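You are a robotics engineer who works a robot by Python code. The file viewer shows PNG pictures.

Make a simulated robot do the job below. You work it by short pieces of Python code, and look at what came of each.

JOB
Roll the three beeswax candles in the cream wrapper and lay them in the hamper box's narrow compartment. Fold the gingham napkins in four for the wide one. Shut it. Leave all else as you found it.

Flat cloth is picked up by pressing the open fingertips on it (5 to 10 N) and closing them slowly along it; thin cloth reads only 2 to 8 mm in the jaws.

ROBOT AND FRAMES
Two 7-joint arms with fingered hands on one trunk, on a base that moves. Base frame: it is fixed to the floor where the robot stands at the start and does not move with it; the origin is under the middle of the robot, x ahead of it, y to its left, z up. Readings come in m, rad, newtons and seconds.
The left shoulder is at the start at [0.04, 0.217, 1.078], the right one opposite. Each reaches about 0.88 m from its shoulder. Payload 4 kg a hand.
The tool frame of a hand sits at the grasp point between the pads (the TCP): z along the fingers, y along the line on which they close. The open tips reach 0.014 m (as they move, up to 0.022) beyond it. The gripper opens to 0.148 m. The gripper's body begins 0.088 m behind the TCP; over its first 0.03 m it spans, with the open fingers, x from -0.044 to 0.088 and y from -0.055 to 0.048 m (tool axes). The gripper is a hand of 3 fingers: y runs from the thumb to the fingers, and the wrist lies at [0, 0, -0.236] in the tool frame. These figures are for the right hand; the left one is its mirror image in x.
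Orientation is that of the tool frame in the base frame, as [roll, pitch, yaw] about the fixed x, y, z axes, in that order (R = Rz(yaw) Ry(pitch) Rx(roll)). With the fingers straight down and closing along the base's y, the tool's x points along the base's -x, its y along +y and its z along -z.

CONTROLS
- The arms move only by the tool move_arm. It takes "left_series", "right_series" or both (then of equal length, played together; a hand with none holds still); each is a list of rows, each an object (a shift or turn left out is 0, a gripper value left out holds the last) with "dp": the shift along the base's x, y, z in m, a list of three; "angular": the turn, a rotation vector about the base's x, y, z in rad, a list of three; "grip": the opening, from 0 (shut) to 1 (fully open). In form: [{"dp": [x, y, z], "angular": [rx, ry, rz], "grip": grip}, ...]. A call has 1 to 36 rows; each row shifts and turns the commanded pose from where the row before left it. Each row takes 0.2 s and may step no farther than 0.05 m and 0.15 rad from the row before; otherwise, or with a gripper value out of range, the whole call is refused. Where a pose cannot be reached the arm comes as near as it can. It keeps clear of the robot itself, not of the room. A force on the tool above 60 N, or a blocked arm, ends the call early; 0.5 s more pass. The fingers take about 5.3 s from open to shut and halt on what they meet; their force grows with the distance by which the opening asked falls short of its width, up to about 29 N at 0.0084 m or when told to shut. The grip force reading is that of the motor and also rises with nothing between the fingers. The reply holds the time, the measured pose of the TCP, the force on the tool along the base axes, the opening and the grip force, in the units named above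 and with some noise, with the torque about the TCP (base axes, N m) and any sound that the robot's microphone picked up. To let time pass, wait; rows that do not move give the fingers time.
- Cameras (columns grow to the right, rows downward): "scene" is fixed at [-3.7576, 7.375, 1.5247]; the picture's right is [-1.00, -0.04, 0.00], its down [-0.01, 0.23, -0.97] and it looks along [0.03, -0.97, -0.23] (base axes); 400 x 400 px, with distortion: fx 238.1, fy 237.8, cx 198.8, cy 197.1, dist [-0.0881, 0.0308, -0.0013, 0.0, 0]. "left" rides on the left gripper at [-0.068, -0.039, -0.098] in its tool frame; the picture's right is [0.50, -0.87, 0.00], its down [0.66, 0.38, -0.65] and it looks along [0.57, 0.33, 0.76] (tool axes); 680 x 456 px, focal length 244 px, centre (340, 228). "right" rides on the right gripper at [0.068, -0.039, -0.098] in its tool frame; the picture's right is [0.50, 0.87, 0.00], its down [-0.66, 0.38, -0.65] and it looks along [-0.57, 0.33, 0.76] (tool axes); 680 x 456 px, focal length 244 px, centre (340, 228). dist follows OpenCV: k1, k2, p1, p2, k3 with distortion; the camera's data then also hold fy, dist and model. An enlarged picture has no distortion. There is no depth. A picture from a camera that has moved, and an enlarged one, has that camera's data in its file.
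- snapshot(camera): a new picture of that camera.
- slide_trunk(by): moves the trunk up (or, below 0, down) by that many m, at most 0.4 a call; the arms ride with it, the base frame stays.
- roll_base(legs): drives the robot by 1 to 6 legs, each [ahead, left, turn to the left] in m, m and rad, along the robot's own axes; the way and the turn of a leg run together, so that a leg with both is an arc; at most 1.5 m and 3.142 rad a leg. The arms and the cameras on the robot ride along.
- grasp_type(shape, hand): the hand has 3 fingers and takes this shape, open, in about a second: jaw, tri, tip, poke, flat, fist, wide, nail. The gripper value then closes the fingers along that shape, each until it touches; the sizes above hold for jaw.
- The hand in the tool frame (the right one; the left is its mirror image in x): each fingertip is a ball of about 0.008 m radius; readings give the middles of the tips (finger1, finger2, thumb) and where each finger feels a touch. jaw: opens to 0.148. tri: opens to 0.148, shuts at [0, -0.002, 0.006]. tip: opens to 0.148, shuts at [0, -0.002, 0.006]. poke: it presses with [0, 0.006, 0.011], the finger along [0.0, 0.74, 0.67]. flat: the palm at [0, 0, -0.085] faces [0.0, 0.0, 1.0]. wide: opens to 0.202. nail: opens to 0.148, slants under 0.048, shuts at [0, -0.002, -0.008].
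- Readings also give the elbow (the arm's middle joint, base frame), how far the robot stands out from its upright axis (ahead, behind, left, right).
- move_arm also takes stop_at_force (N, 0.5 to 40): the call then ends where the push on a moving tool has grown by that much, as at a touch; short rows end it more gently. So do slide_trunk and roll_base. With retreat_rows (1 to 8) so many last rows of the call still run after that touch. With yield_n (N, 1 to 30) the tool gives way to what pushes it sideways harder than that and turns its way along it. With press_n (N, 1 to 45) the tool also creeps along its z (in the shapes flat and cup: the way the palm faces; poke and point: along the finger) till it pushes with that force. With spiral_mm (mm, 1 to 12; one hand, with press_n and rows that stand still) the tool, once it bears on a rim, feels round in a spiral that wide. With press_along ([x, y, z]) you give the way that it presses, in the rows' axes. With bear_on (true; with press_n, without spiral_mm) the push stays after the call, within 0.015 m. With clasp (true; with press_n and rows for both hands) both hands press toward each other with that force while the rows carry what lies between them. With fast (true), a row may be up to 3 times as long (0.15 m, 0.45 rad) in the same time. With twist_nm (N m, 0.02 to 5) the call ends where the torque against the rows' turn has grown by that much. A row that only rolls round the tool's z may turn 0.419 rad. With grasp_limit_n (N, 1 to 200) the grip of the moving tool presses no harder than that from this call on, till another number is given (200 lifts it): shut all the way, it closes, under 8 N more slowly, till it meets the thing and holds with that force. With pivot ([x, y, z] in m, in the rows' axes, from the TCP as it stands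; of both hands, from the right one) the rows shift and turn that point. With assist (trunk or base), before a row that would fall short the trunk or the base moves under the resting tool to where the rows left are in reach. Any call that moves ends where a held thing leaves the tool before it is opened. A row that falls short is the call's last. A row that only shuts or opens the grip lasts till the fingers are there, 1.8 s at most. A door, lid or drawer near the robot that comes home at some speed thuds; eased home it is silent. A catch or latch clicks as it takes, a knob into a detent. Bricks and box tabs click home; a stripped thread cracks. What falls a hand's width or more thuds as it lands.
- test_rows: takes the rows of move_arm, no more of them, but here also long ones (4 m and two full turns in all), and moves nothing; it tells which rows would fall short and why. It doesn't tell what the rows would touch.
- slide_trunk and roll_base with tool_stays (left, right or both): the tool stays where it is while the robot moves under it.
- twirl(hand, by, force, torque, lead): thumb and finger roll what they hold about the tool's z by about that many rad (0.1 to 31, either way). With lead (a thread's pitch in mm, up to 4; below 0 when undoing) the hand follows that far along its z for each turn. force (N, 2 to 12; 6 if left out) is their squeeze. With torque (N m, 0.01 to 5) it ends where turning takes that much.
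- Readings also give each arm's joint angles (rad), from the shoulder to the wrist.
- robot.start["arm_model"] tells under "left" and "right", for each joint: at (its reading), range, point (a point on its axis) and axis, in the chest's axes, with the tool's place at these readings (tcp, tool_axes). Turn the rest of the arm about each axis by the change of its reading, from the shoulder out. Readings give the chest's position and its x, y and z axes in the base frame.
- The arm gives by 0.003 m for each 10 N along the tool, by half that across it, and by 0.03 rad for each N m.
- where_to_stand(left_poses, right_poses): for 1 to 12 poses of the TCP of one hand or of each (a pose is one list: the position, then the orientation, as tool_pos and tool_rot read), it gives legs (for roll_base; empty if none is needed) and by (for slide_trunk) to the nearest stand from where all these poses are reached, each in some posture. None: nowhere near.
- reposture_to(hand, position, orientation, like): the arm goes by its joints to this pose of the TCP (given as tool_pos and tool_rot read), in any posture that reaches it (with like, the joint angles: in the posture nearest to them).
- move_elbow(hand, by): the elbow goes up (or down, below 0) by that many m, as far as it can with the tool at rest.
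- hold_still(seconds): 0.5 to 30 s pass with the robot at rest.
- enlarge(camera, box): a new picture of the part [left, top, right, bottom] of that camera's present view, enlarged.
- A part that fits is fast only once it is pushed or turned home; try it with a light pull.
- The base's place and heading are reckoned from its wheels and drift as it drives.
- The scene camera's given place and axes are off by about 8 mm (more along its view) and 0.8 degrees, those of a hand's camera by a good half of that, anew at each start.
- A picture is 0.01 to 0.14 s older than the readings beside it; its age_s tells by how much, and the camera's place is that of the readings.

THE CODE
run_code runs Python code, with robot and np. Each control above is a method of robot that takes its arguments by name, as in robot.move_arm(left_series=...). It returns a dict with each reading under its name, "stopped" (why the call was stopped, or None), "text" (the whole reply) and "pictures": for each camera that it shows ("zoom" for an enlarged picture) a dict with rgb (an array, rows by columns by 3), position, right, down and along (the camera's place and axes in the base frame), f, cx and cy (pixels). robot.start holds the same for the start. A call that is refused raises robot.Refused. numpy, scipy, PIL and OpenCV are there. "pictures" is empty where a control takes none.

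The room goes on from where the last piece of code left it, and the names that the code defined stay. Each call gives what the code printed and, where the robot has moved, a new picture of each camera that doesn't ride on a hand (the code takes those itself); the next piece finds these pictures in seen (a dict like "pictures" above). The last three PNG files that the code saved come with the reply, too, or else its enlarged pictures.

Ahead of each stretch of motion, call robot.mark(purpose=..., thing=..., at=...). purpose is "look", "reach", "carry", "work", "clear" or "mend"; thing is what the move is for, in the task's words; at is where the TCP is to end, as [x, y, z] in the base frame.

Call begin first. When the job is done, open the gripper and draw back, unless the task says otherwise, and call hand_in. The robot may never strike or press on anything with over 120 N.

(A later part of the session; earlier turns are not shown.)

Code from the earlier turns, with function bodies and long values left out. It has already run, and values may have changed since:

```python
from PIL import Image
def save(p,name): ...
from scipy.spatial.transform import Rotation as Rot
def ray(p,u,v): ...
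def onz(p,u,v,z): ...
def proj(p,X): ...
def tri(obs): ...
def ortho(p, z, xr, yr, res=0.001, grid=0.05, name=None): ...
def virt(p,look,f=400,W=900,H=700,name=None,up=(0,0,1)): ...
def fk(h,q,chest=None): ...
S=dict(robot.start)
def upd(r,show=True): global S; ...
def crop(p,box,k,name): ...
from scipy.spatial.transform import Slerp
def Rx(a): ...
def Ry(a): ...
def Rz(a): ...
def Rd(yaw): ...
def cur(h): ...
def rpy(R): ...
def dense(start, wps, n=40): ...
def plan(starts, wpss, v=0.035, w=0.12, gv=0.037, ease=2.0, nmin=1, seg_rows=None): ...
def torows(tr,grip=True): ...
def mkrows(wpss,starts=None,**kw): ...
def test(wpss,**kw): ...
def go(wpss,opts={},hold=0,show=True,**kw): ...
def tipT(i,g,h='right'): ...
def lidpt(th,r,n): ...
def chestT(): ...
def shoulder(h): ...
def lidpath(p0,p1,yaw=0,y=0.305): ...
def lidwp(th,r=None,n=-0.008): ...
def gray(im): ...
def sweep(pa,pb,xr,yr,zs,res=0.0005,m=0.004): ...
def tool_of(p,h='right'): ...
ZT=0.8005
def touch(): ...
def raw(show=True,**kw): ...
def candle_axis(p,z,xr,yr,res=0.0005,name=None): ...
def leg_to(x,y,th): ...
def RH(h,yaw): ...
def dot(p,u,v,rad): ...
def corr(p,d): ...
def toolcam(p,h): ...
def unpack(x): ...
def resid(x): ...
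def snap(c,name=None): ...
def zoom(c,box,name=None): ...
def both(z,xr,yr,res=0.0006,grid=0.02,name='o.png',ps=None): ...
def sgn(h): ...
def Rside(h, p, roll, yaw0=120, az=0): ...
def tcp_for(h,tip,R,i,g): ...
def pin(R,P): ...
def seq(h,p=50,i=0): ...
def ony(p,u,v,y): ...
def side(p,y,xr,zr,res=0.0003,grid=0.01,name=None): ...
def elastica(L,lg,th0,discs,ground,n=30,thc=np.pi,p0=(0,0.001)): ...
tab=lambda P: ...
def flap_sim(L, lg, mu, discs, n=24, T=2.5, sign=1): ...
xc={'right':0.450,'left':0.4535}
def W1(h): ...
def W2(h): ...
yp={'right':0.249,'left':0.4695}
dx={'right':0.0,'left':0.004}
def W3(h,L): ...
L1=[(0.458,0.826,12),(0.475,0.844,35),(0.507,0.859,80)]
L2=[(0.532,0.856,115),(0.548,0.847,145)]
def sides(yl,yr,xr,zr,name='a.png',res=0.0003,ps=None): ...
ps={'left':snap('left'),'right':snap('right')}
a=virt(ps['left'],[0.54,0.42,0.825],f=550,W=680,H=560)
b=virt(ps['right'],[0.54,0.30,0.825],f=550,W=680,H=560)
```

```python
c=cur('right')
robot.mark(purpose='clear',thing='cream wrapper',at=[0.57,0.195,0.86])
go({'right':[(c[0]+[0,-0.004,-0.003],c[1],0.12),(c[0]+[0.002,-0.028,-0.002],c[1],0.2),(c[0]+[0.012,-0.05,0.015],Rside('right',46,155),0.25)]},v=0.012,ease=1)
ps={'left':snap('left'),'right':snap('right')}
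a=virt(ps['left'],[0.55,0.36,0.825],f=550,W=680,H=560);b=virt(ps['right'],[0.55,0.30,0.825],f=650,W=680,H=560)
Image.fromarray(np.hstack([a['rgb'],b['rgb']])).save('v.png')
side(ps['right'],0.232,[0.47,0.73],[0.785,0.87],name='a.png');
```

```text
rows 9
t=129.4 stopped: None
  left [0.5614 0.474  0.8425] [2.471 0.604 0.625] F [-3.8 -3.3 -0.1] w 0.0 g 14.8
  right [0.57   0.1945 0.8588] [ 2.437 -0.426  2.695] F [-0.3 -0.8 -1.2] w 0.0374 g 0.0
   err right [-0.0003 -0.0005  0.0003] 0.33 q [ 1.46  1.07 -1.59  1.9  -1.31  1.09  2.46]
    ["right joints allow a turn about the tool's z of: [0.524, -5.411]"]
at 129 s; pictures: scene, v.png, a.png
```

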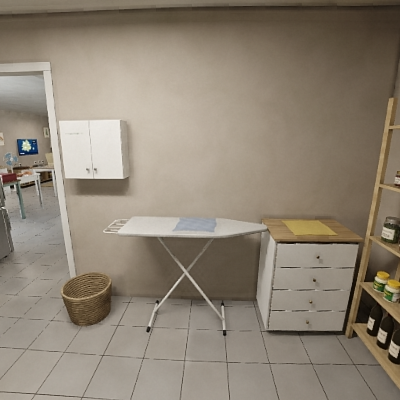

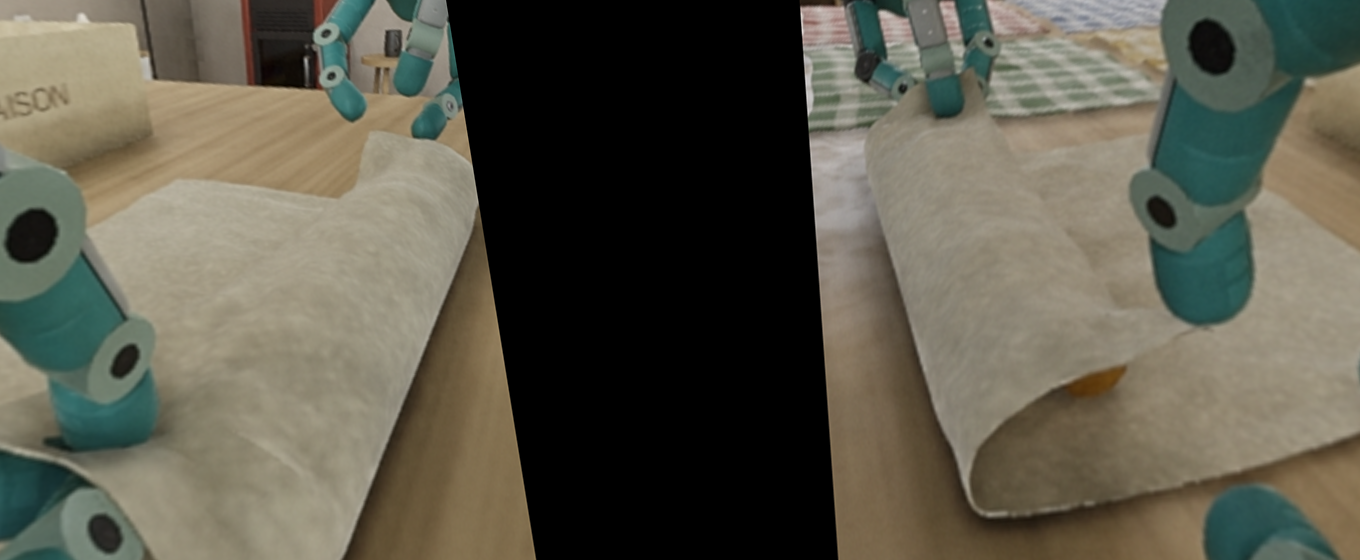

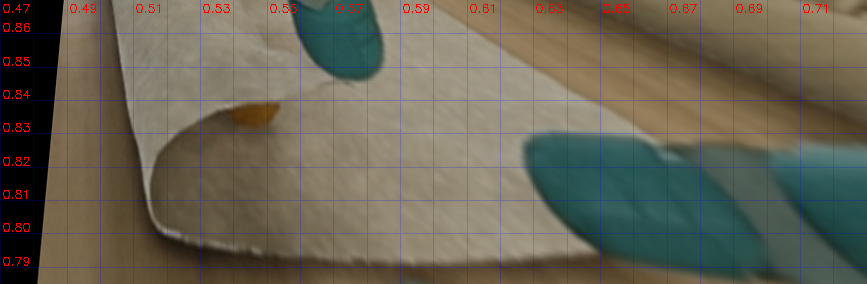

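```python
both(0.8025,[0.47,0.77],[0.18,0.54],ps=ps,res=0.00055)
FT={'right':np.array([0.695,0.243]),'left':np.array([0.693,0.469])}
def farseq(h,p=50,az0=30,az1=5,g0=0.40,push=0.03):
    s=sgn(h);F=FT[h];zt=ZT+0.0085
    def at(x,z,az,g,ro=180): 
        R=Rside(h,p,ro,az=az);return (tcp_for(h,[x,F[1],z],R,1,g),R,g)
    w=[at(F[0],zt+0.025,az0,g0),at(F[0],zt,az0,g0),at(F[0]-push,zt,az0,0.33),at(F[0]-push,zt,az1,0.3),at(F[0]-push,zt,az1,0.0)]
    for x,z,ro in [(0.665,0.85,110),(0.62,0.89,60),(0.56,0.905,15),(0.51,0.875,-30),(0.497,0.83,-70)]:
        R=Rside(h,p,ro);w.append((pin(R,[x,F[1],z]),R,0))
    return w
for h in FT:
    w=farseq(h)[1];print(h,[w[0]+w[1]@tipT(i,w[2],h) for i in range(3)])
cl=cur('left');cr=cur('right')
relL=[(cl[0]+[0,0.004,-0.003],cl[1],0.12),(cl[0]+[0.002,0.028,-0.002],cl[1],0.2),(cl[0]+[0.012,0.05,0.015],Rside('left',46,155),0.25)]
for az1 in (5,15):
    test({'left':relL+farseq('left',az1=az1),'right':[cr]*3+farseq('right',az1=az1)})
```

```text
right [array([0.6487, 0.2581, 0.8522]), array([0.695, 0.243, 0.809]), array([0.6386, 0.2104, 0.809 ])]
left [array([0.6467, 0.4539, 0.8522]), array([0.693, 0.469, 0.809]), array([0.6366, 0.5016, 0.809 ])]
rows 64 every row is in reach
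left fingertips at the last pose, as now bent (base frame): [[0.502, 0.472, 0.824], [0.489, 0.469, 0.827], [0.496, 0.465, 0.833]]
right fingertips at the last pose, as now bent (base frame): [[0.521, 0.237, 0.823], [0.476, 0.233, 0.817], [0.492, 0.26, 0.849]]
rows 62 every row is in reach
left fingertips at the last pose, as now bent (base frame): [[0.502, 0.472, 0.825], [0.49, 0.469, 0.828], [0.496, 0.465, 0.834]]
right fingertips at the last pose, as now bent (base frame): [[0.521, 0.237, 0.824], [0.476, 0.233, 0.817], [0.492, 0.26, 0.85]]
at 129 s; pictures: scene, o.png
```

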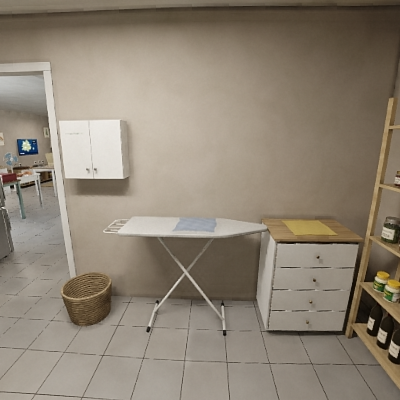

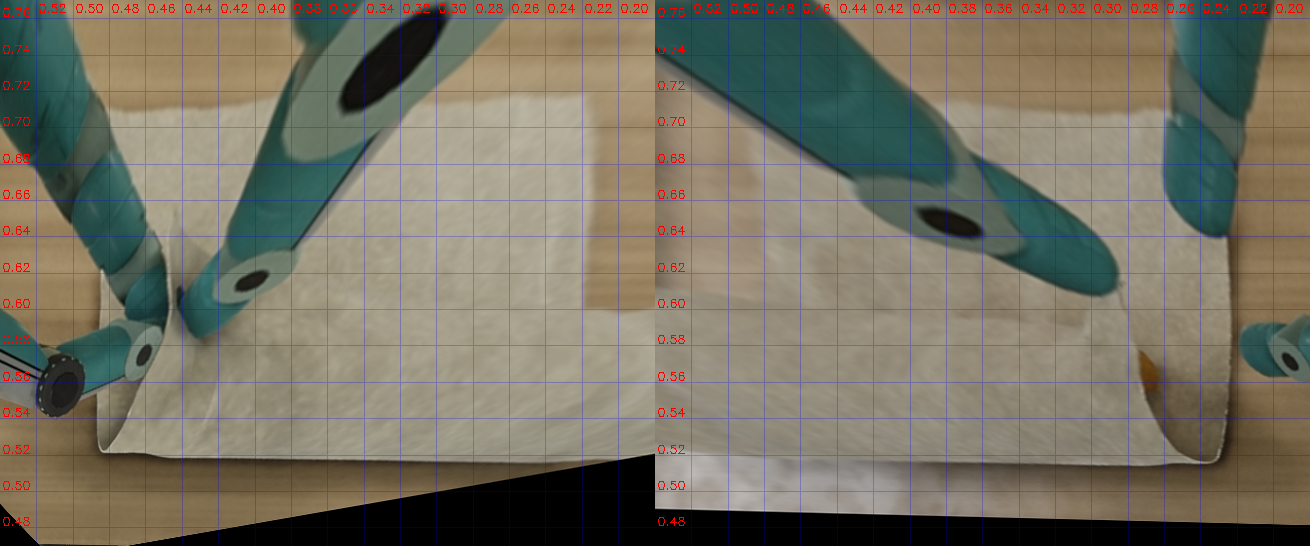

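```python
FT={'right':np.array([0.698,0.241]),'left':np.array([0.697,0.469])}
robot.mark(purpose='reach',thing='cream wrapper',at=[0.665,0.235,0.85])
fl=farseq('left');fr=farseq('right')
mid=lambda a,b,t:(a[0]*(1-t)+b[0]*t,Slerp([0,1],Rot.from_matrix([a[1],b[1]]))(t).as_matrix(),a[2]*(1-t)+b[2]*t)
go({'left':relL[:2]+[(cl[0]+[0.03,0.045,0.015],Rside('left',48,168,az=8),0.27),fl[0]],'right':[mid(cr,fr[0],0.15),mid(cr,fr[0],0.3),mid(cr,fr[0],0.5),fr[0]]},v=0.018,ease=1)
ps=both(0.8025,[0.47,0.77],[0.18,0.54],res=0.00055)
a=virt(ps['left'],[0.60,0.44,0.815],f=450,W=680,H=500);b=virt(ps['right'],[0.60,0.27,0.815],f=450,W=680,H=500)
Image.fromarray(np.hstack([a['rgb'],b['rgb']])).save('v.png')
```

```text
rows 14
t=133.2 stopped: None
  left [0.6666 0.4789 0.8523] [2.611 0.726 0.318] F [-2.4 -2.4  0.2] w 0.0591 g 0.1
  right [0.6669 0.2313 0.8522] [ 2.604 -0.728  2.82 ] F [-0.7 -0.8 -1. ] w 0.0587 g 0.1
   err left [0.0015 0.0001 0.    ] 0.31 q [ 1.4   0.5  -1.44  0.97 -1.48  1.94  1.91]
   err right [ 0.0008  0.0001 -0.0001] 0.39 q [ 1.51  0.53 -1.71  0.96 -1.23  1.85  1.84]
    ["left joints allow a turn about the tool's z of: [4.887, -1.047]", "right joints allow a turn about the tool's z of: [1.222, -4.712]"]
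at 133 s; pictures: scene, o.png, v.png
```

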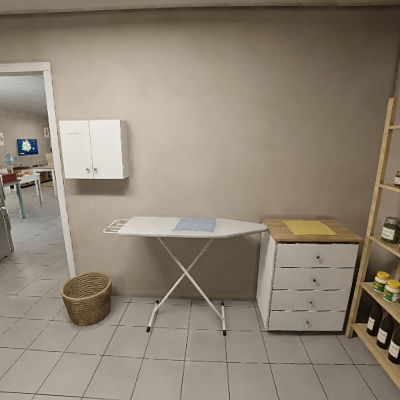

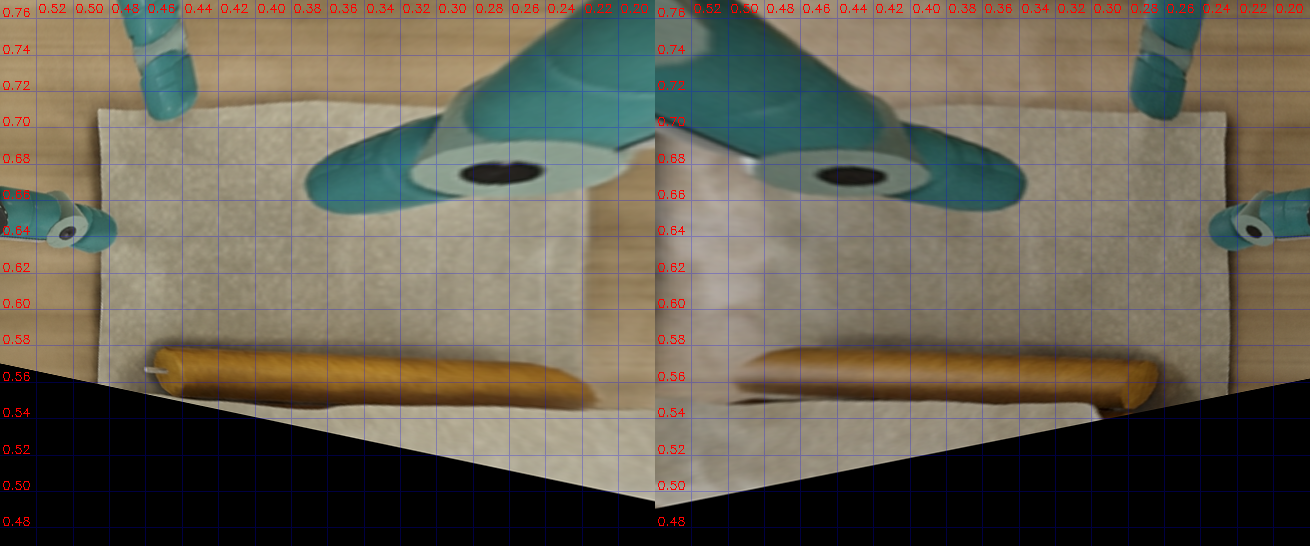

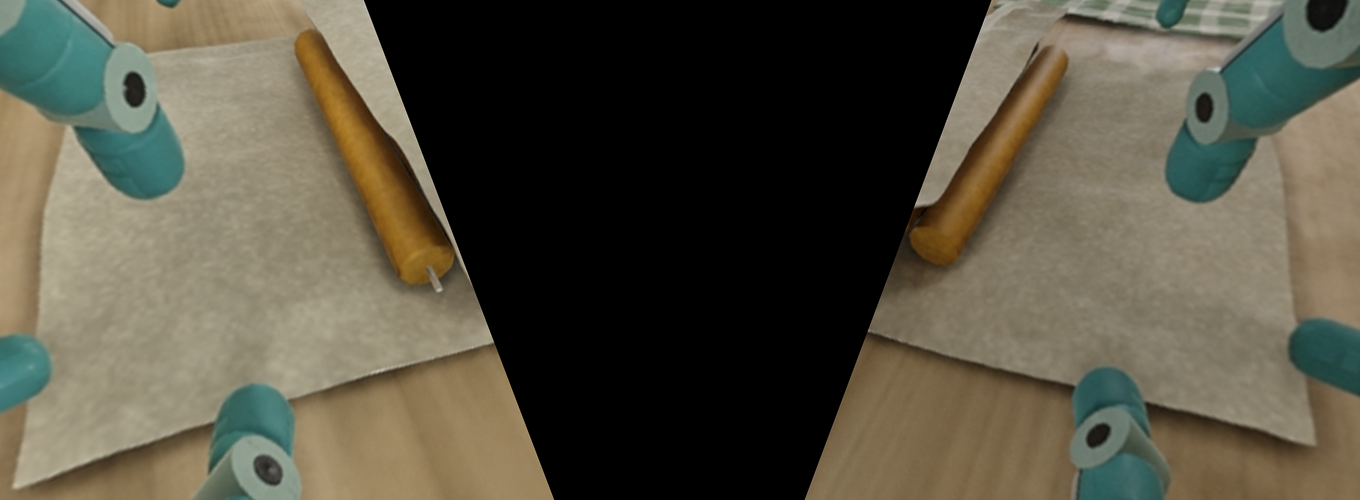

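```python
zt=ZT+0.0085
def atF(h,x,z,az,g,ro=183,y=None,p=50):
    R=Rside(h,p,ro,az=az);return (tcp_for(h,[x,FT[h][1] if y is None else y,z],R,1,g),R,g)
robot.mark(purpose='work',thing='cream wrapper',at=[0.65,0.235,0.825])
go({h:[atF(h,FT[h][0],zt+0.003,32,0.38)] for h in FT},v=0.01,show=False)
raw(left_series=[{}]*4,right_series=[{}]*4,press_n=3,press_along=[0,0,-1]);touch()
def tips(h):
    c=cur(h);return np.array([c[0]+c[1]@np.array(t) for t in S[h+'_fingertips']])
print(tips('left'),tips('right'))
zf={h:tips(h)[1][2] for h in FT}
def rel(h,a,b):
    # move by the difference of two planned poses, from where the hand is
    c=cur(h);return (c[0]+b[0]-a[0],b[1]@a[1].T@c[1],b[2])
go({h:[rel(h,atF(h,FT[h][0],zt,32,0.38),atF(h,FT[h][0]-0.023,zt,32,0.33))] for h in FT},v=0.005,ease=1,opts=dict(press_n=3,press_along=[0,0,-1]));touch()
print(tips('left'),tips('right'))
ps=sides(0.485,0.226,[0.55,0.73],[0.785,0.87])
a=virt(ps['left'],[0.63,0.46,0.815],f=500,W=680,H=500);b=virt(ps['right'],[0.63,0.25,0.815],f=500,W=680,H=500)
Image.fromarray(np.hstack([a['rgb'],b['rgb']])).save('v.png')
```

```text
t=136.1 stopped: None
  left [0.6663 0.4785 0.8268] [2.635 0.751 0.333] F [-2.2 -2.4  2.3] w 0.0566 g 0.0
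  right [0.6679 0.2323 0.8261] [ 2.639 -0.75   2.803] F [-0.9 -1.3  3.3] w 0.0568 g 0.0
['right_touch: [-, -, [-0.0047, -0.0399, 0.0147]]']
[[0.6536 0.4546 0.8506]
 [0.6944 0.4692 0.8094]
 [0.6428 0.4999 0.8101]] [[0.6553 0.2568 0.8495]
 [0.6975 0.2429 0.8084]
 [0.6445 0.2107 0.8096]]
rows 5
t=137.7 stopped: None
  left [0.6467 0.4781 0.8245] [2.634 0.75  0.333] F [-1.2 -1.6  5. ] w 0.0479 g 0.1
  right [0.6482 0.2329 0.8238] [ 2.639 -0.747  2.803] F [ 1.1 -1.2  4.3] w 0.0488 g 0.0
   err right [-0.      0.0001 -0.0008] 0.17 q [ 1.46  0.56 -1.71  1.03 -1.23  1.78  1.89]
   err left [ 0.0001  0.0001 -0.0008] 0.08 q [ 1.34  0.54 -1.44  1.06 -1.48  1.88  1.97]
    ["left joints allow a turn about the tool's z of: [4.887, -1.047]", "right joints allow a turn about the tool's z of: [1.222, -4.887]"]
['left_touch: [-, -, [0.0049, -0.0341, 0.015]]', 'right_touch: [-, -, [-0.0052, -0.0338, 0.0147]]']
[[0.6349 0.4565 0.8458]
 [0.6729 0.4683 0.8089]
 [0.6257 0.4965 0.8095]] [[0.6362 0.2546 0.8438]
 [0.6735 0.2427 0.8085]
 [0.6279 0.2143 0.8106]]
at 138 s; pictures: scene, a.png, v.png
```

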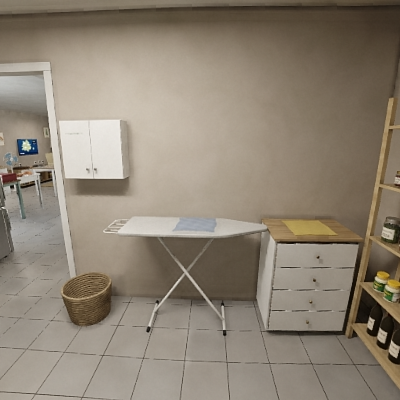

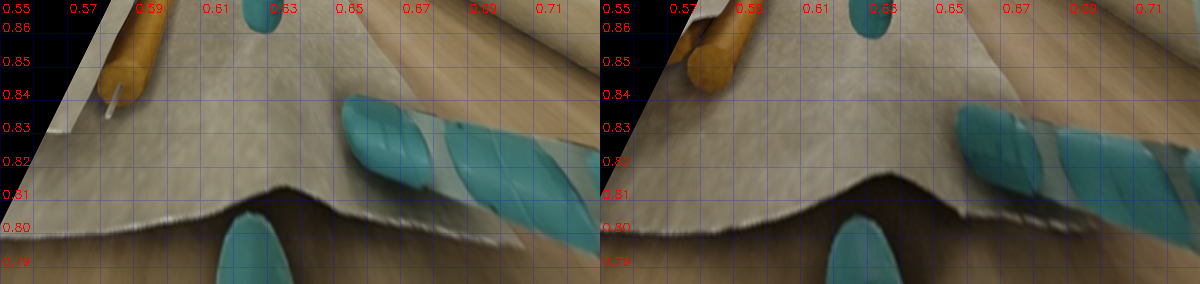

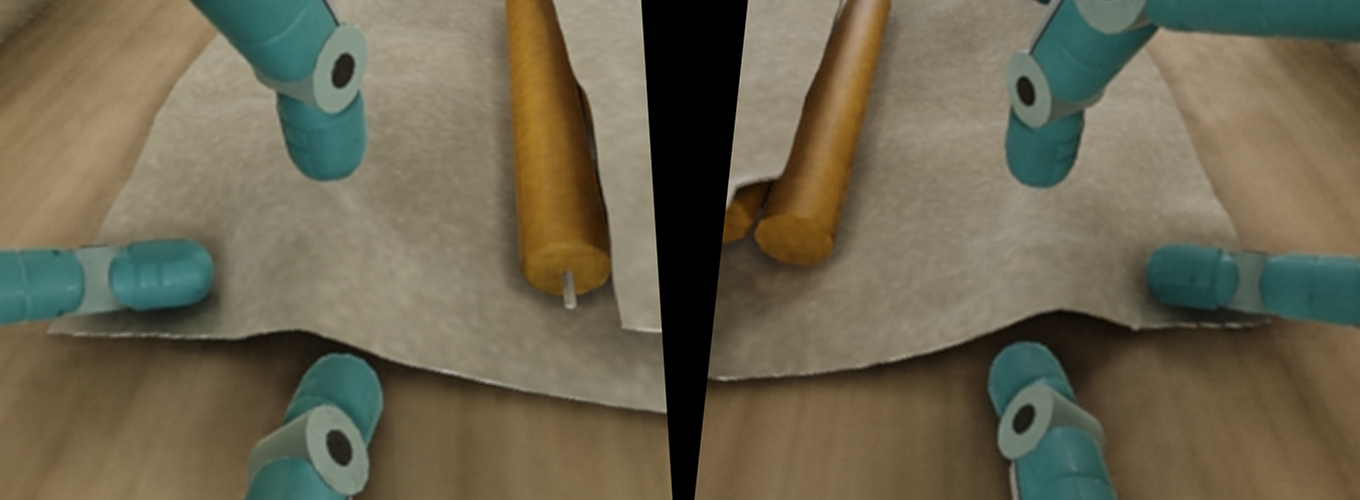

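```python
go({h:[rel(h,atF(h,0.675,zt,32,0.33,183),atF(h,0.675,zt,32,0.33,189))] for h in FT},v=0.005,w=0.05,ease=0,hold=3,opts=dict(press_n=4,press_along=[0,0,-1]),show=False);touch()
go({h:[rel(h,atF(h,0.675,zt,32,0.33,189),atF(h,0.660,zt,32,0.30,189))] for h in FT},v=0.003,ease=1,opts=dict(press_n=4,press_along=[0,0,-1]));touch()
print(tips('left'),tips('right'))
ps=sides(0.485,0.226,[0.55,0.73],[0.785,0.87])
a=virt(ps['left'],[0.63,0.46,0.815],f=500,W=680,H=500);b=virt(ps['right'],[0.63,0.25,0.815],f=500,W=680,H=500)
Image.fromarray(np.hstack([a['rgb'],b['rgb']])).save('v.png')
```

```text
['left_touch: [-, [0.0353, 0.0157, 0.0101], -]', 'right_touch: [-, [-0.0352, 0.0146, 0.0107], -]']
rows 6
t=141.4 stopped: None
  left [0.6341 0.4757 0.8246] [2.74  0.798 0.471] F [-2.  -1.5  0.5] w 0.0357 g 1.4
  right [0.6354 0.2356 0.8212] [ 2.737 -0.796  2.67 ] F [-0.2 -0.9  1.8] w 0.0346 g 0.9
   err right [-0.0002 -0.0008 -0.0049] 0.56 q [ 1.46  0.59 -1.71  1.12 -1.22  1.73  2.05]
   err left [-0.0001  0.0012 -0.002 ] 0.43 q [ 1.33  0.57 -1.43  1.14 -1.47  1.84  2.14]
    ["left joints allow a turn about the tool's z of: [5.061, -0.873]", "right joints allow a turn about the tool's z of: [1.047, -5.061]"]
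[]
[[0.6282 0.4594 0.8387]
 [0.6512 0.4716 0.8116]
 [0.6169 0.4888 0.8149]] [[0.6295 0.2531 0.8354]
 [0.6533 0.24   0.8098]
 [0.6182 0.2219 0.8108]]
at 141 s; pictures: scene, a.png, v.png
```

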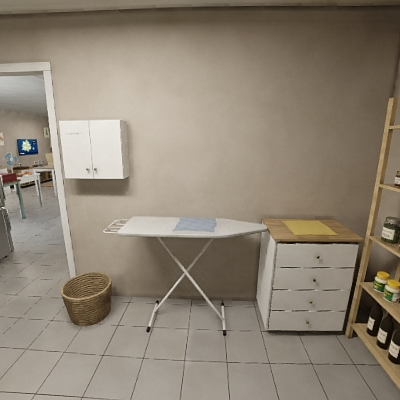

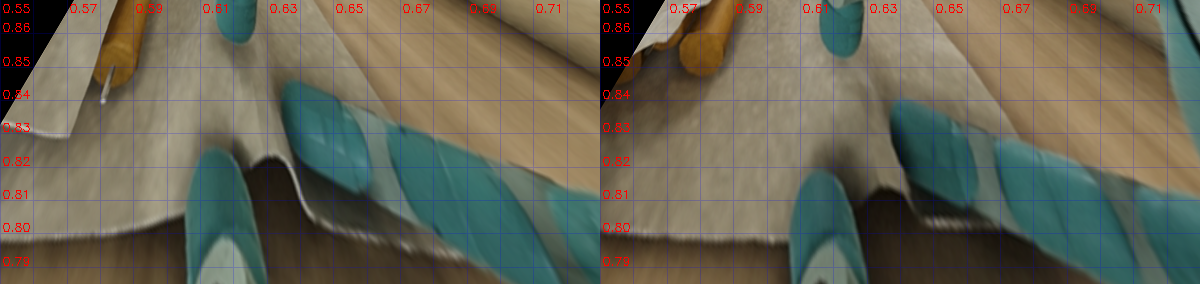

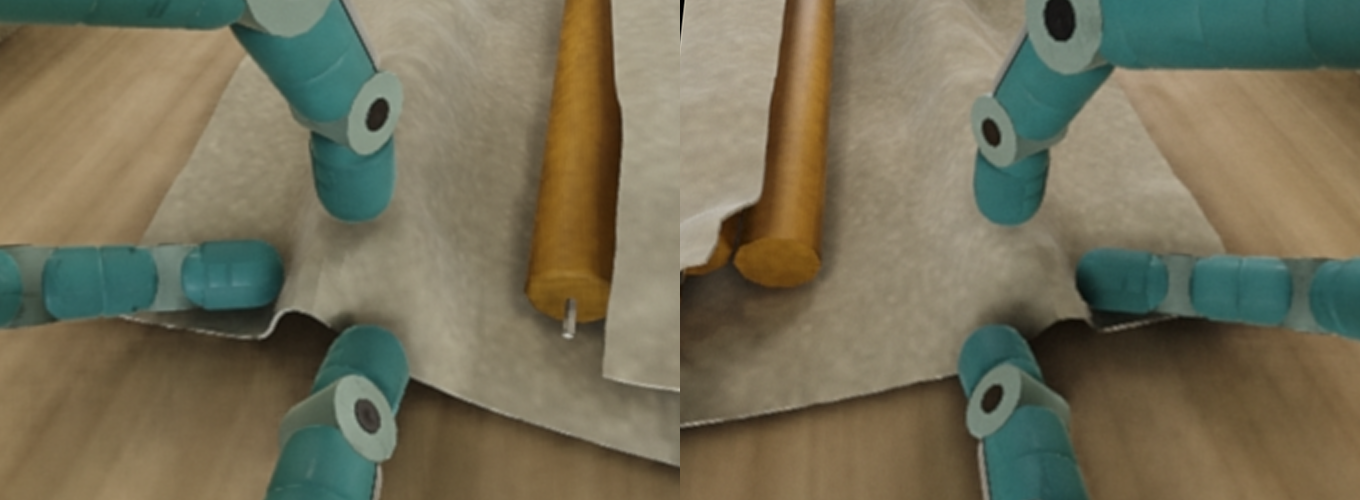

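```python
def tipmove(h,i,X,R,g): return (np.array(X)-R@tipT(i,g,h),R,g)
def gsteps(rows,g0,g1,step=0.03):
    # grip changes in steps of at least 3 mm only
    n=len(rows);k=max(1,min(n,int(abs(g1-g0)/step)));marks={int(np.ceil((j+1)*n/k))-1:g0+(g1-g0)*(j+1)/k for j in range(k)}
    for j,r in enumerate(rows):
        r.pop('grip',None)
        if j in marks: r['grip']=float(np.clip(marks[j],0,1))
    return rows
_torows=torows
def torows(tr,grip=True):
    rows=_torows(tr,grip)
    if grip:
        last=tr[0][2];gl=[r.pop('grip') for r in rows];n=len(gl)
        for j,g in enumerate(gl):
            # end of the present monotone stretch
            e=j
            while e+1<n and (gl[e+1]-gl[e])*(g-last)>1e-9: e+=1
            if (abs(g-last)>=0.0225 and (e==j or abs(gl[e]-g)>=0.0225)) or (e==j and abs(g-last)>=0.015):
                rows[j]['grip']=g;last=g
    return rows
Fp={h:tips(h)[1] for h in FT}
go({h:[tipmove(h,1,[Fp[h][0],Fp[h][1],0.8095],Rside(h,50,187,az=32),0.38)] for h in FT},v=0.005,ease=0,gv=0.03,hold=2,opts=dict(press_n=3,press_along=[0,0,-1]));touch()
print(tips('left'),tips('right'))
def look2(x=0.63,yl=0.46,yr=0.25,z=0.815,f=500,ps=None,name='v.png'):
    ps=ps or {'left':snap('left'),'right':snap('right')}
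    a=virt(ps['left'],[x,yl,z],f=f,W=680,H=500);b=virt(ps['right'],[x,yr,z],f=f,W=680,H=500)
    Image.fromarray(np.hstack([a['rgb'],b['rgb']])).save(name);return ps
ps=sides(0.485,0.226,[0.55,0.73],[0.785,0.87]);look2(ps=ps);
```

```text
rows 7
t=144.0 stopped: None
  left [0.6214 0.4784 0.8284] [2.69  0.778 0.419] F [-2.3 -2.4  7.1] w 0.0559 g 0.0
  right [0.6233 0.2329 0.8285] [ 2.698 -0.778  2.717] F [-1.6 -0.8  6.7] w 0.0574 g 0.2
   err right [-0.0006  0.0002 -0.0015] 0.42 q [ 1.46  0.63 -1.7   1.2  -1.22  1.7   2.07]
   err left [-0.0003 -0.0005 -0.0016] 0.7 q [ 1.31  0.61 -1.4   1.23 -1.46  1.8   2.15]
    ["left joints allow a turn about the tool's z of: [5.061, -0.873]", "right joints allow a turn about the tool's z of: [1.047, -5.061]"]
['left_touch: [-, [0.0347, 0.0171, 0.0145], -]', 'right_touch: [-, [-0.0346, 0.0161, 0.0132], -]']
[[0.6106 0.453  0.8519]
 [0.652  0.4699 0.8087]
 [0.5952 0.4995 0.8137]] [[0.6128 0.2589 0.8524]
 [0.6548 0.2421 0.8083]
 [0.5972 0.2114 0.8139]]
at 144 s; pictures: scene, a.png, v.png
```

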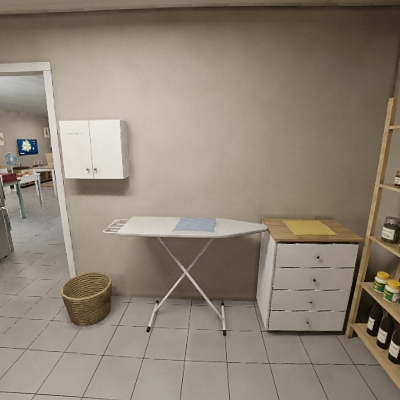

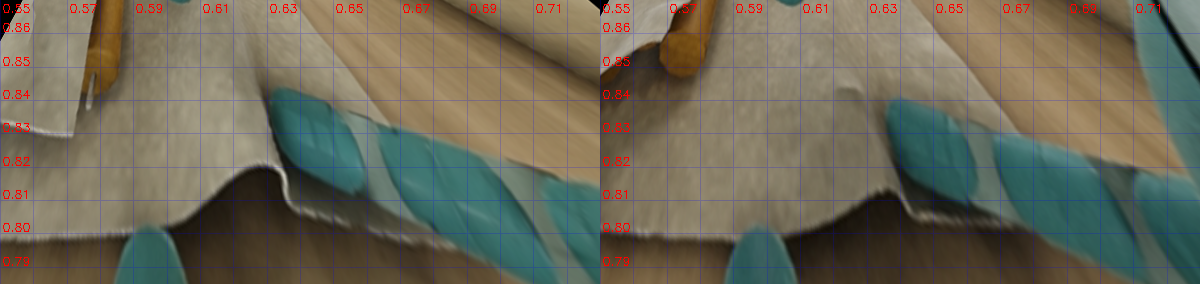

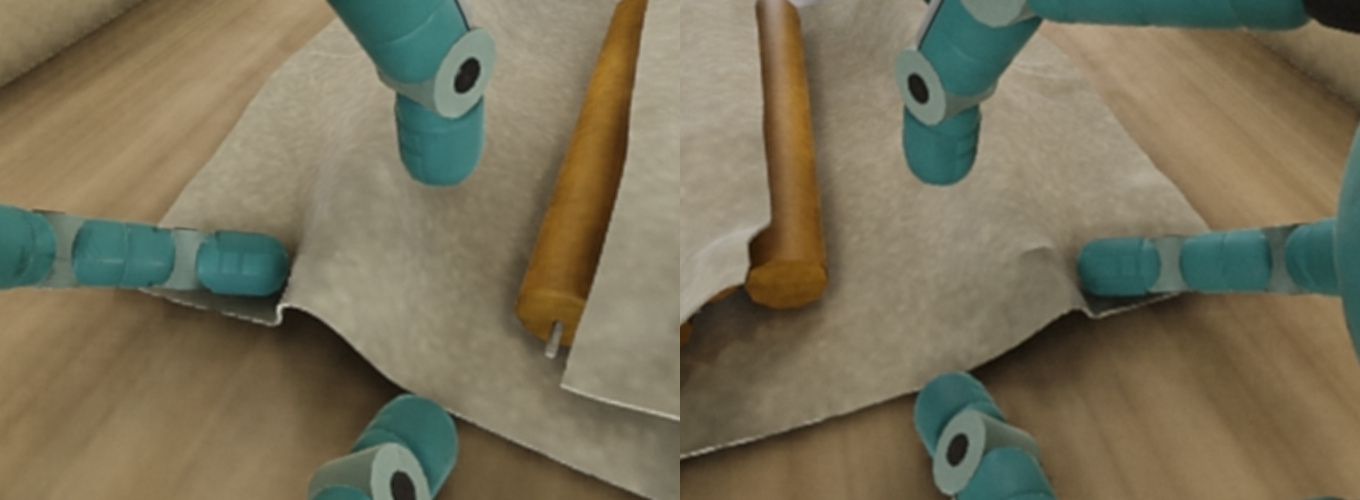

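```python
raw(left_series=[{'dp':[-0.002,0,0]}]*6,right_series=[{'dp':[-0.003,0,0]}]*6,press_n=4,press_along=[0,0,-1]);touch()
ps=sides(0.485,0.226,[0.55,0.73],[0.785,0.87],'b.png')
raw(left_series=[{'dp':[0.0005,0,0.004]},{'dp':[0.002,0,0.007]},{'dp':[0.003,0.002,0.007]}],right_series=[{'dp':[0.0005,0,0.004]},{'dp':[0.002,0,0.007]},{'dp':[0.003,-0.002,0.007]}]);touch()
ps=sides(0.485,0.226,[0.55,0.73],[0.785,0.87]);look2(ps=ps);
```

```text
t=145.8 stopped: None
  left [0.6098 0.4775 0.8306] [2.693 0.778 0.421] F [-1.1 -3.4  4.5] w 0.0551 g 0.0
  right [0.6064 0.233  0.8307] [ 2.702 -0.777  2.714] F [ 1.5 -0.2  3.3] w 0.056 g 0.1
['left_touch: [-, [0.0349, 0.0122, 0.016], -]', 'right_touch: [-, [-0.0353, 0.0119, 0.0157], -]']
t=147.0 stopped: None
  left [0.6153 0.4799 0.8468] [2.7   0.782 0.426] F [-2.6 -2.2  0.6] w 0.0557 g 0.0
  right [0.6108 0.2306 0.8466] [ 2.712 -0.782  2.707] F [-0.6 -1.1 -1.1] w 0.0574 g 0.0
[]
at 147 s; pictures: scene, b.png, a.png, v.png
```

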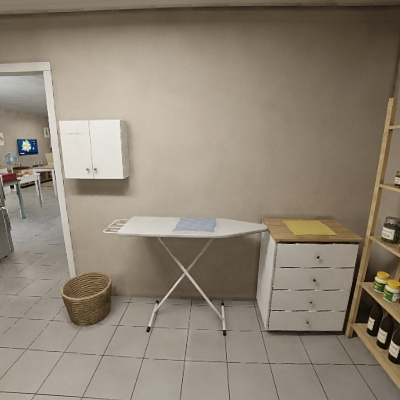

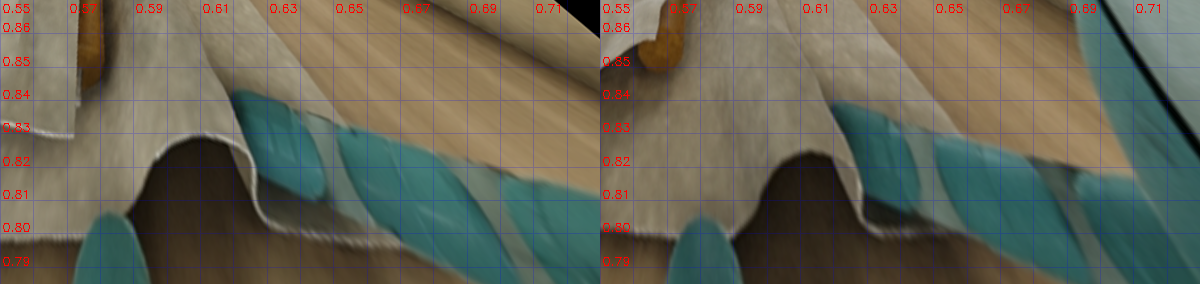

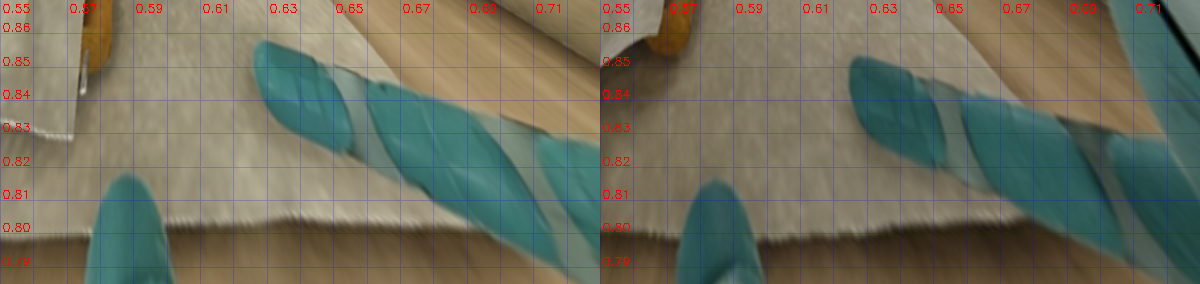

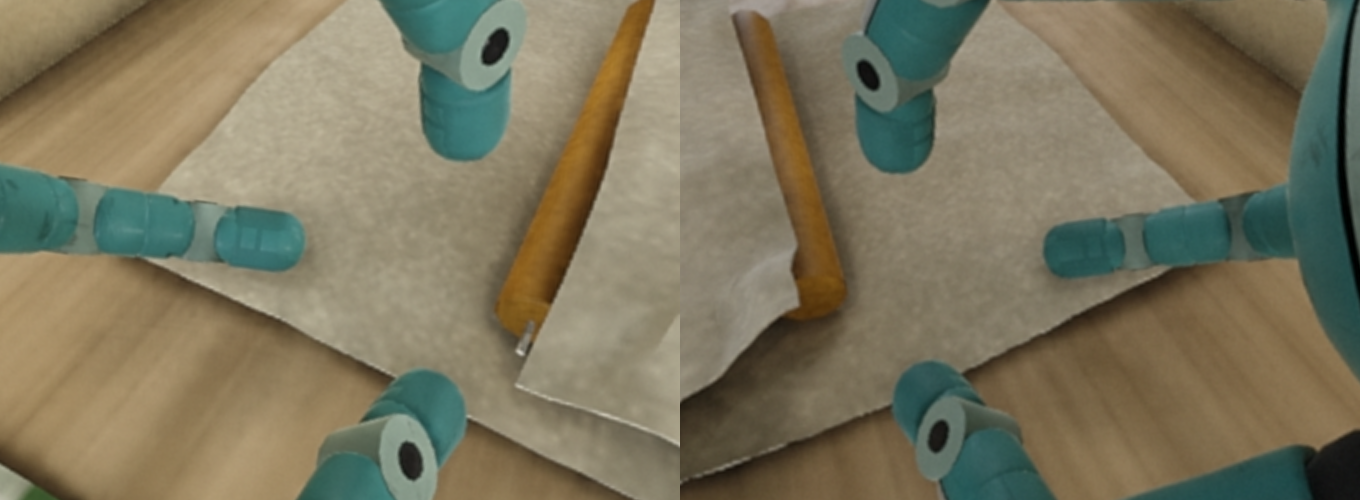

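```python
FT={'right':np.array([0.699,0.239]),'left':np.array([0.699,0.472])}
robot.mark(purpose='work',thing='cream wrapper',at=[0.63,0.235,0.828])
RA={h:Rside(h,54,187,az=34) for h in FT}
go({h:[tipmove(h,1,[0.68,FT[h][1],0.828],RA[h],0.38)[:2],tipmove(h,1,[FT[h][0],FT[h][1],0.8135],RA[h],0.38)[:2]] for h in FT},v=0.015,show=False)
print(tips('left'),tips('right'))
ps=both(0.8025,[0.53,0.77],[0.18,0.54],res=0.00055)
```

```text
[[0.6598 0.4577 0.8599]
 [0.6987 0.4712 0.8127]
 [0.6443 0.5029 0.8202]] [[0.6609 0.2542 0.8603]
 [0.7005 0.2392 0.8123]
 [0.6454 0.2083 0.82  ]]
at 150 s; pictures: scene, o.png
```

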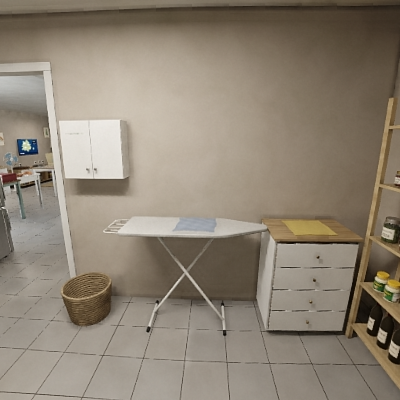

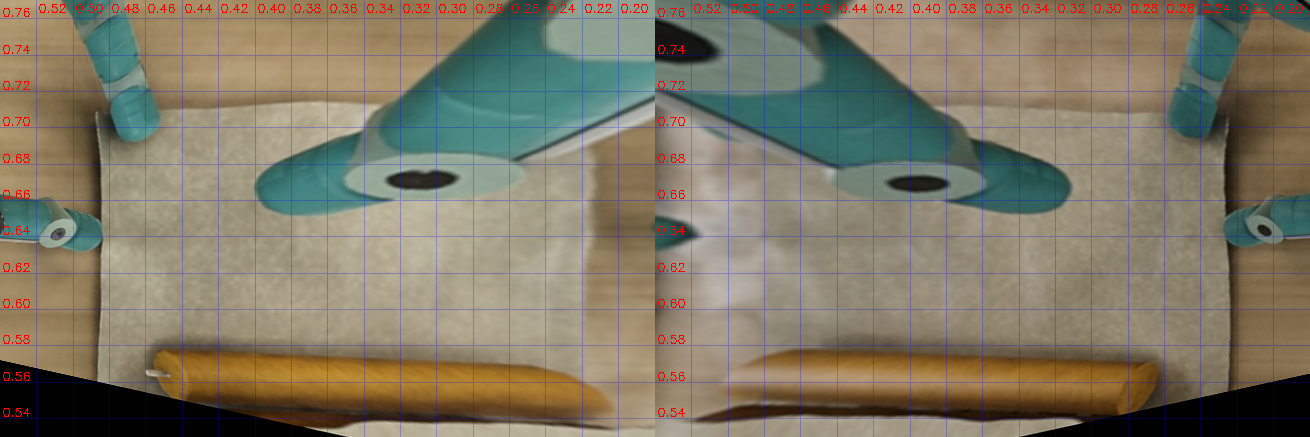

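```python
raw(left_series=[{}]*4,right_series=[{}]*4,press_n=4,press_along=[0,0,-1],show=False);touch()
w=np.array([1,2,3,3,3,3,3,3,2,1.]);w/=w.sum()
raw(left_series=[{'dp':[-0.045*k,0,0]} for k in w],right_series=[{'dp':[-0.045*k,0,0]} for k in w],press_n=4,press_along=[0,0,-1]);touch()
print(tips('left'),tips('right'))
ps=sides(0.485,0.226,[0.55,0.73],[0.785,0.87]);look2(ps=ps);
```

```text
[]
t=153.4 stopped: None
  left [0.6246 0.4817 0.8292] [2.642 0.836 0.349] F [-0.9 -2.5  5.3] w 0.0553 g 0.1
  right [0.6265 0.2297 0.8292] [ 2.636 -0.834  2.799] F [ 1.8 -0.7  5.4] w 0.0568 g 0.0
['left_touch: [-, [0.0387, 0.0179, 0.0103], -]']
[[0.6139 0.458  0.8544]
 [0.6542 0.4709 0.8085]
 [0.5986 0.503  0.8145]] [[0.616  0.2538 0.855 ]
 [0.6548 0.2392 0.8081]
 [0.6007 0.2081 0.8142]]
at 153 s; pictures: scene, a.png, v.png
```

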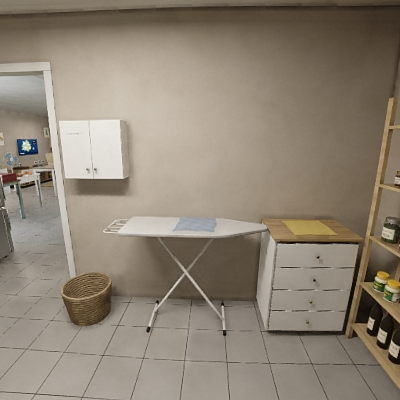

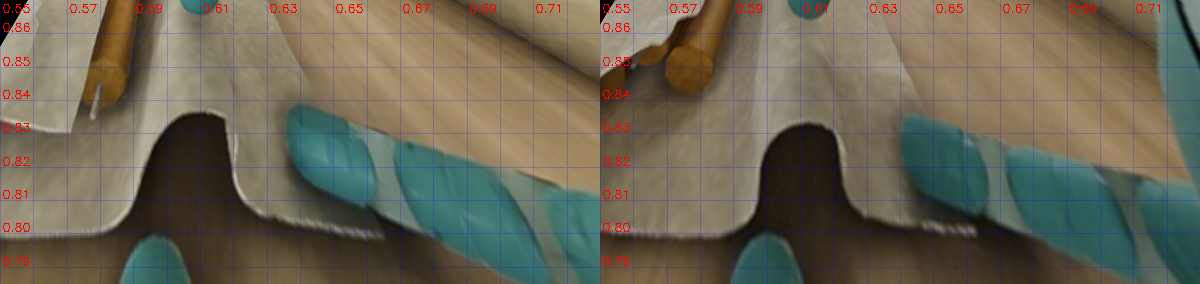

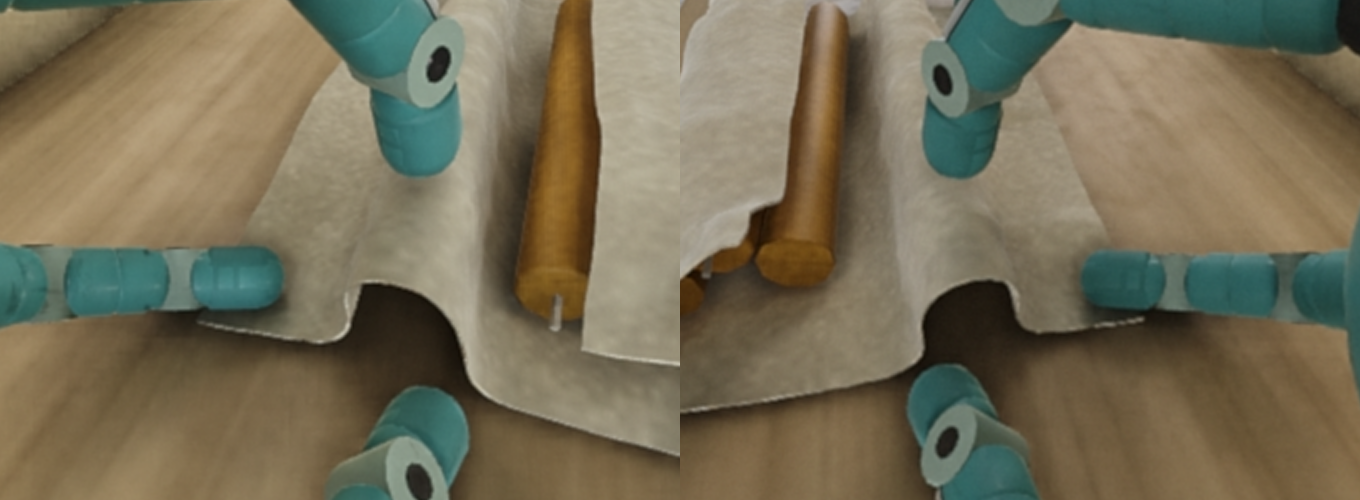

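```python
Fp={h:tips(h)[1] for h in FT}
gg={'left':(0.305,0.262),'right':(0.278,0.232)}
def W4(h):
    X=[Fp[h][0],Fp[h][1],0.8088]
    out=[tipmove(h,1,X,Rside(h,54,185,az=29),gg[h][0]),tipmove(h,1,X,Rside(h,54,184,az=12),gg[h][1]),tipmove(h,1,X,Rside(h,54,184,az=-7),gg[h][1])]
    print(h,[w[0]+w[1]@tipT(2,w[2],h) for w in out]);return out
Wp={h:W4(h) for h in FT}
r=test(Wp)
if 'every row is in reach' in r['text']:
    go(Wp,v=0.005,w=0.08,gv=0.028,ease=1);touch()
    print(tips('left'),tips('right'))
    ps=sides(0.485,0.226,[0.55,0.73],[0.785,0.87]);look2(ps=ps);
```

```text
right [array([0.6105, 0.2175, 0.8123]), array([0.6119, 0.2319, 0.8113]), array([0.6119, 0.2462, 0.8113])]
left [array([0.6067, 0.4941, 0.8125]), array([0.6075, 0.4788, 0.8115]), array([0.6074, 0.4632, 0.8115])]
rows 11 every row is in reach
left fingertips at the last pose, as now bent (base frame): [[0.639, 0.439, 0.848], [0.662, 0.475, 0.803], [0.6, 0.465, 0.806]]
right fingertips at the last pose, as now bent (base frame): [[0.64, 0.27, 0.846], [0.663, 0.234, 0.801], [0.602, 0.244, 0.805]]
rows 13
t=155.6 stopped: stopped in row 9 (left hand): the held thing left the tool; the commanded pose is now the measured one
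  left [0.6302 0.4705 0.8235] [2.607 0.817 0.723] F [-4.9 -3.   2.4] w 0.0376 g 0.1
  right [0.6319 0.2398 0.8218] [ 2.604 -0.819  2.424] F [-0.8 -1.8  1.2] w 0.034 g 0.0
   err right [-0.0026 -0.0053 -0.0019] 16.42 q [ 1.35  0.8  -1.57  1.46 -1.11  1.24  2.5 ]
   err left [-0.0019  0.0065 -0.0012] 16.24 q [ 1.15  0.76 -1.24  1.5  -1.39  1.38  2.63]
    ["left joints allow a turn about the tool's z of: [5.585, -0.349]", "right joints allow a turn about the tool's z of: [0.524, -5.585]", 'stopped in row 9 (left hand): the held thing left the tool; the commanded pose is now the measured one']
['right_touch: [-, [-0.0276, 0.0125, 0.0119], -]']
[[0.6297 0.4496 0.8416]
 [0.6522 0.4698 0.8085]
 [0.6054 0.4772 0.8111]] [[0.6296 0.2601 0.8387]
 [0.6518 0.2403 0.8099]
 [0.6102 0.2356 0.8095]]
at 156 s; pictures: scene, a.png, v.png
```

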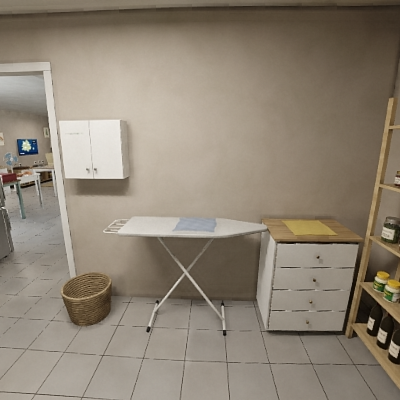

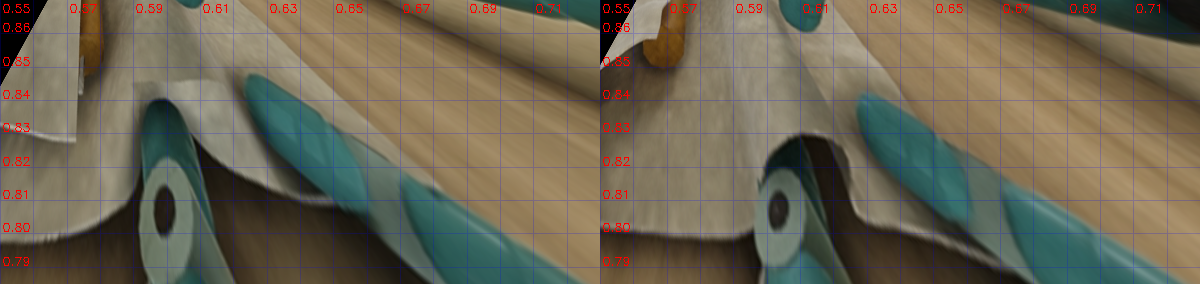

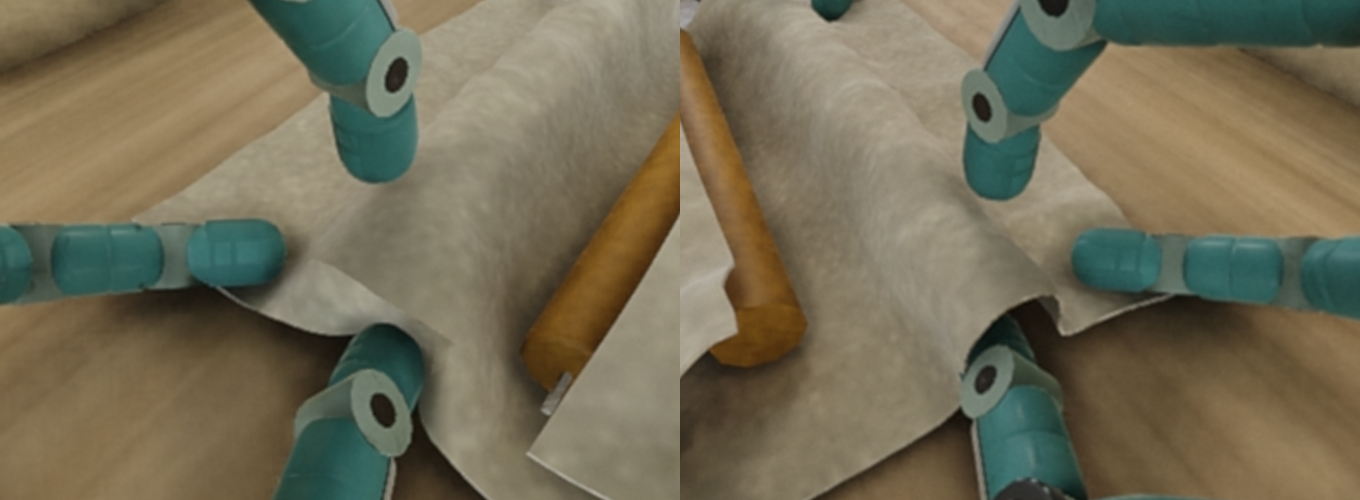

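```python
a=zoom('left',[260,60,540,250]);b=zoom('right',[150,60,430,250])
Image.fromarray(np.hstack([a['rgb'],b['rgb']])).save('a.png')
both(0.8025,[0.53,0.77],[0.18,0.54],res=0.00055);
uv,d=proj(ps['right'],tips('left'));print(uv)
c=zoom('right',[uv[2][0]-70,uv[2][1]-50,uv[2][0]+70,uv[2][1]+50])
virt(c,tips('left')[2],f=1500,W=700,H=450,name='b.png');
```

```text
[[493.741   60.4617]
 [467.2971  91.6853]
 [461.3949  39.4632]]
Traceback (most recent call last):
  File "code63", line 6, in <module>
    c=zoom('right',[uv[2][0]-70,uv[2][1]-50,uv[2][0]+70,uv[2][1]+50])
  File "code38", line 56, in zoom
    p=corr(robot.enlarge(camera=c,box=[int(round(b)) for b in box])['pictures']['zoom'],CAL[c])
           ~~~~~~~~~~~~~^^^^^^^^^^^^^^^^^^^^^^^^^^^^^^^^^^^^^^^^^^^
Refused: -11 is not a number from 0 to 456
at 156 s; pictures: a.png, o.png
```

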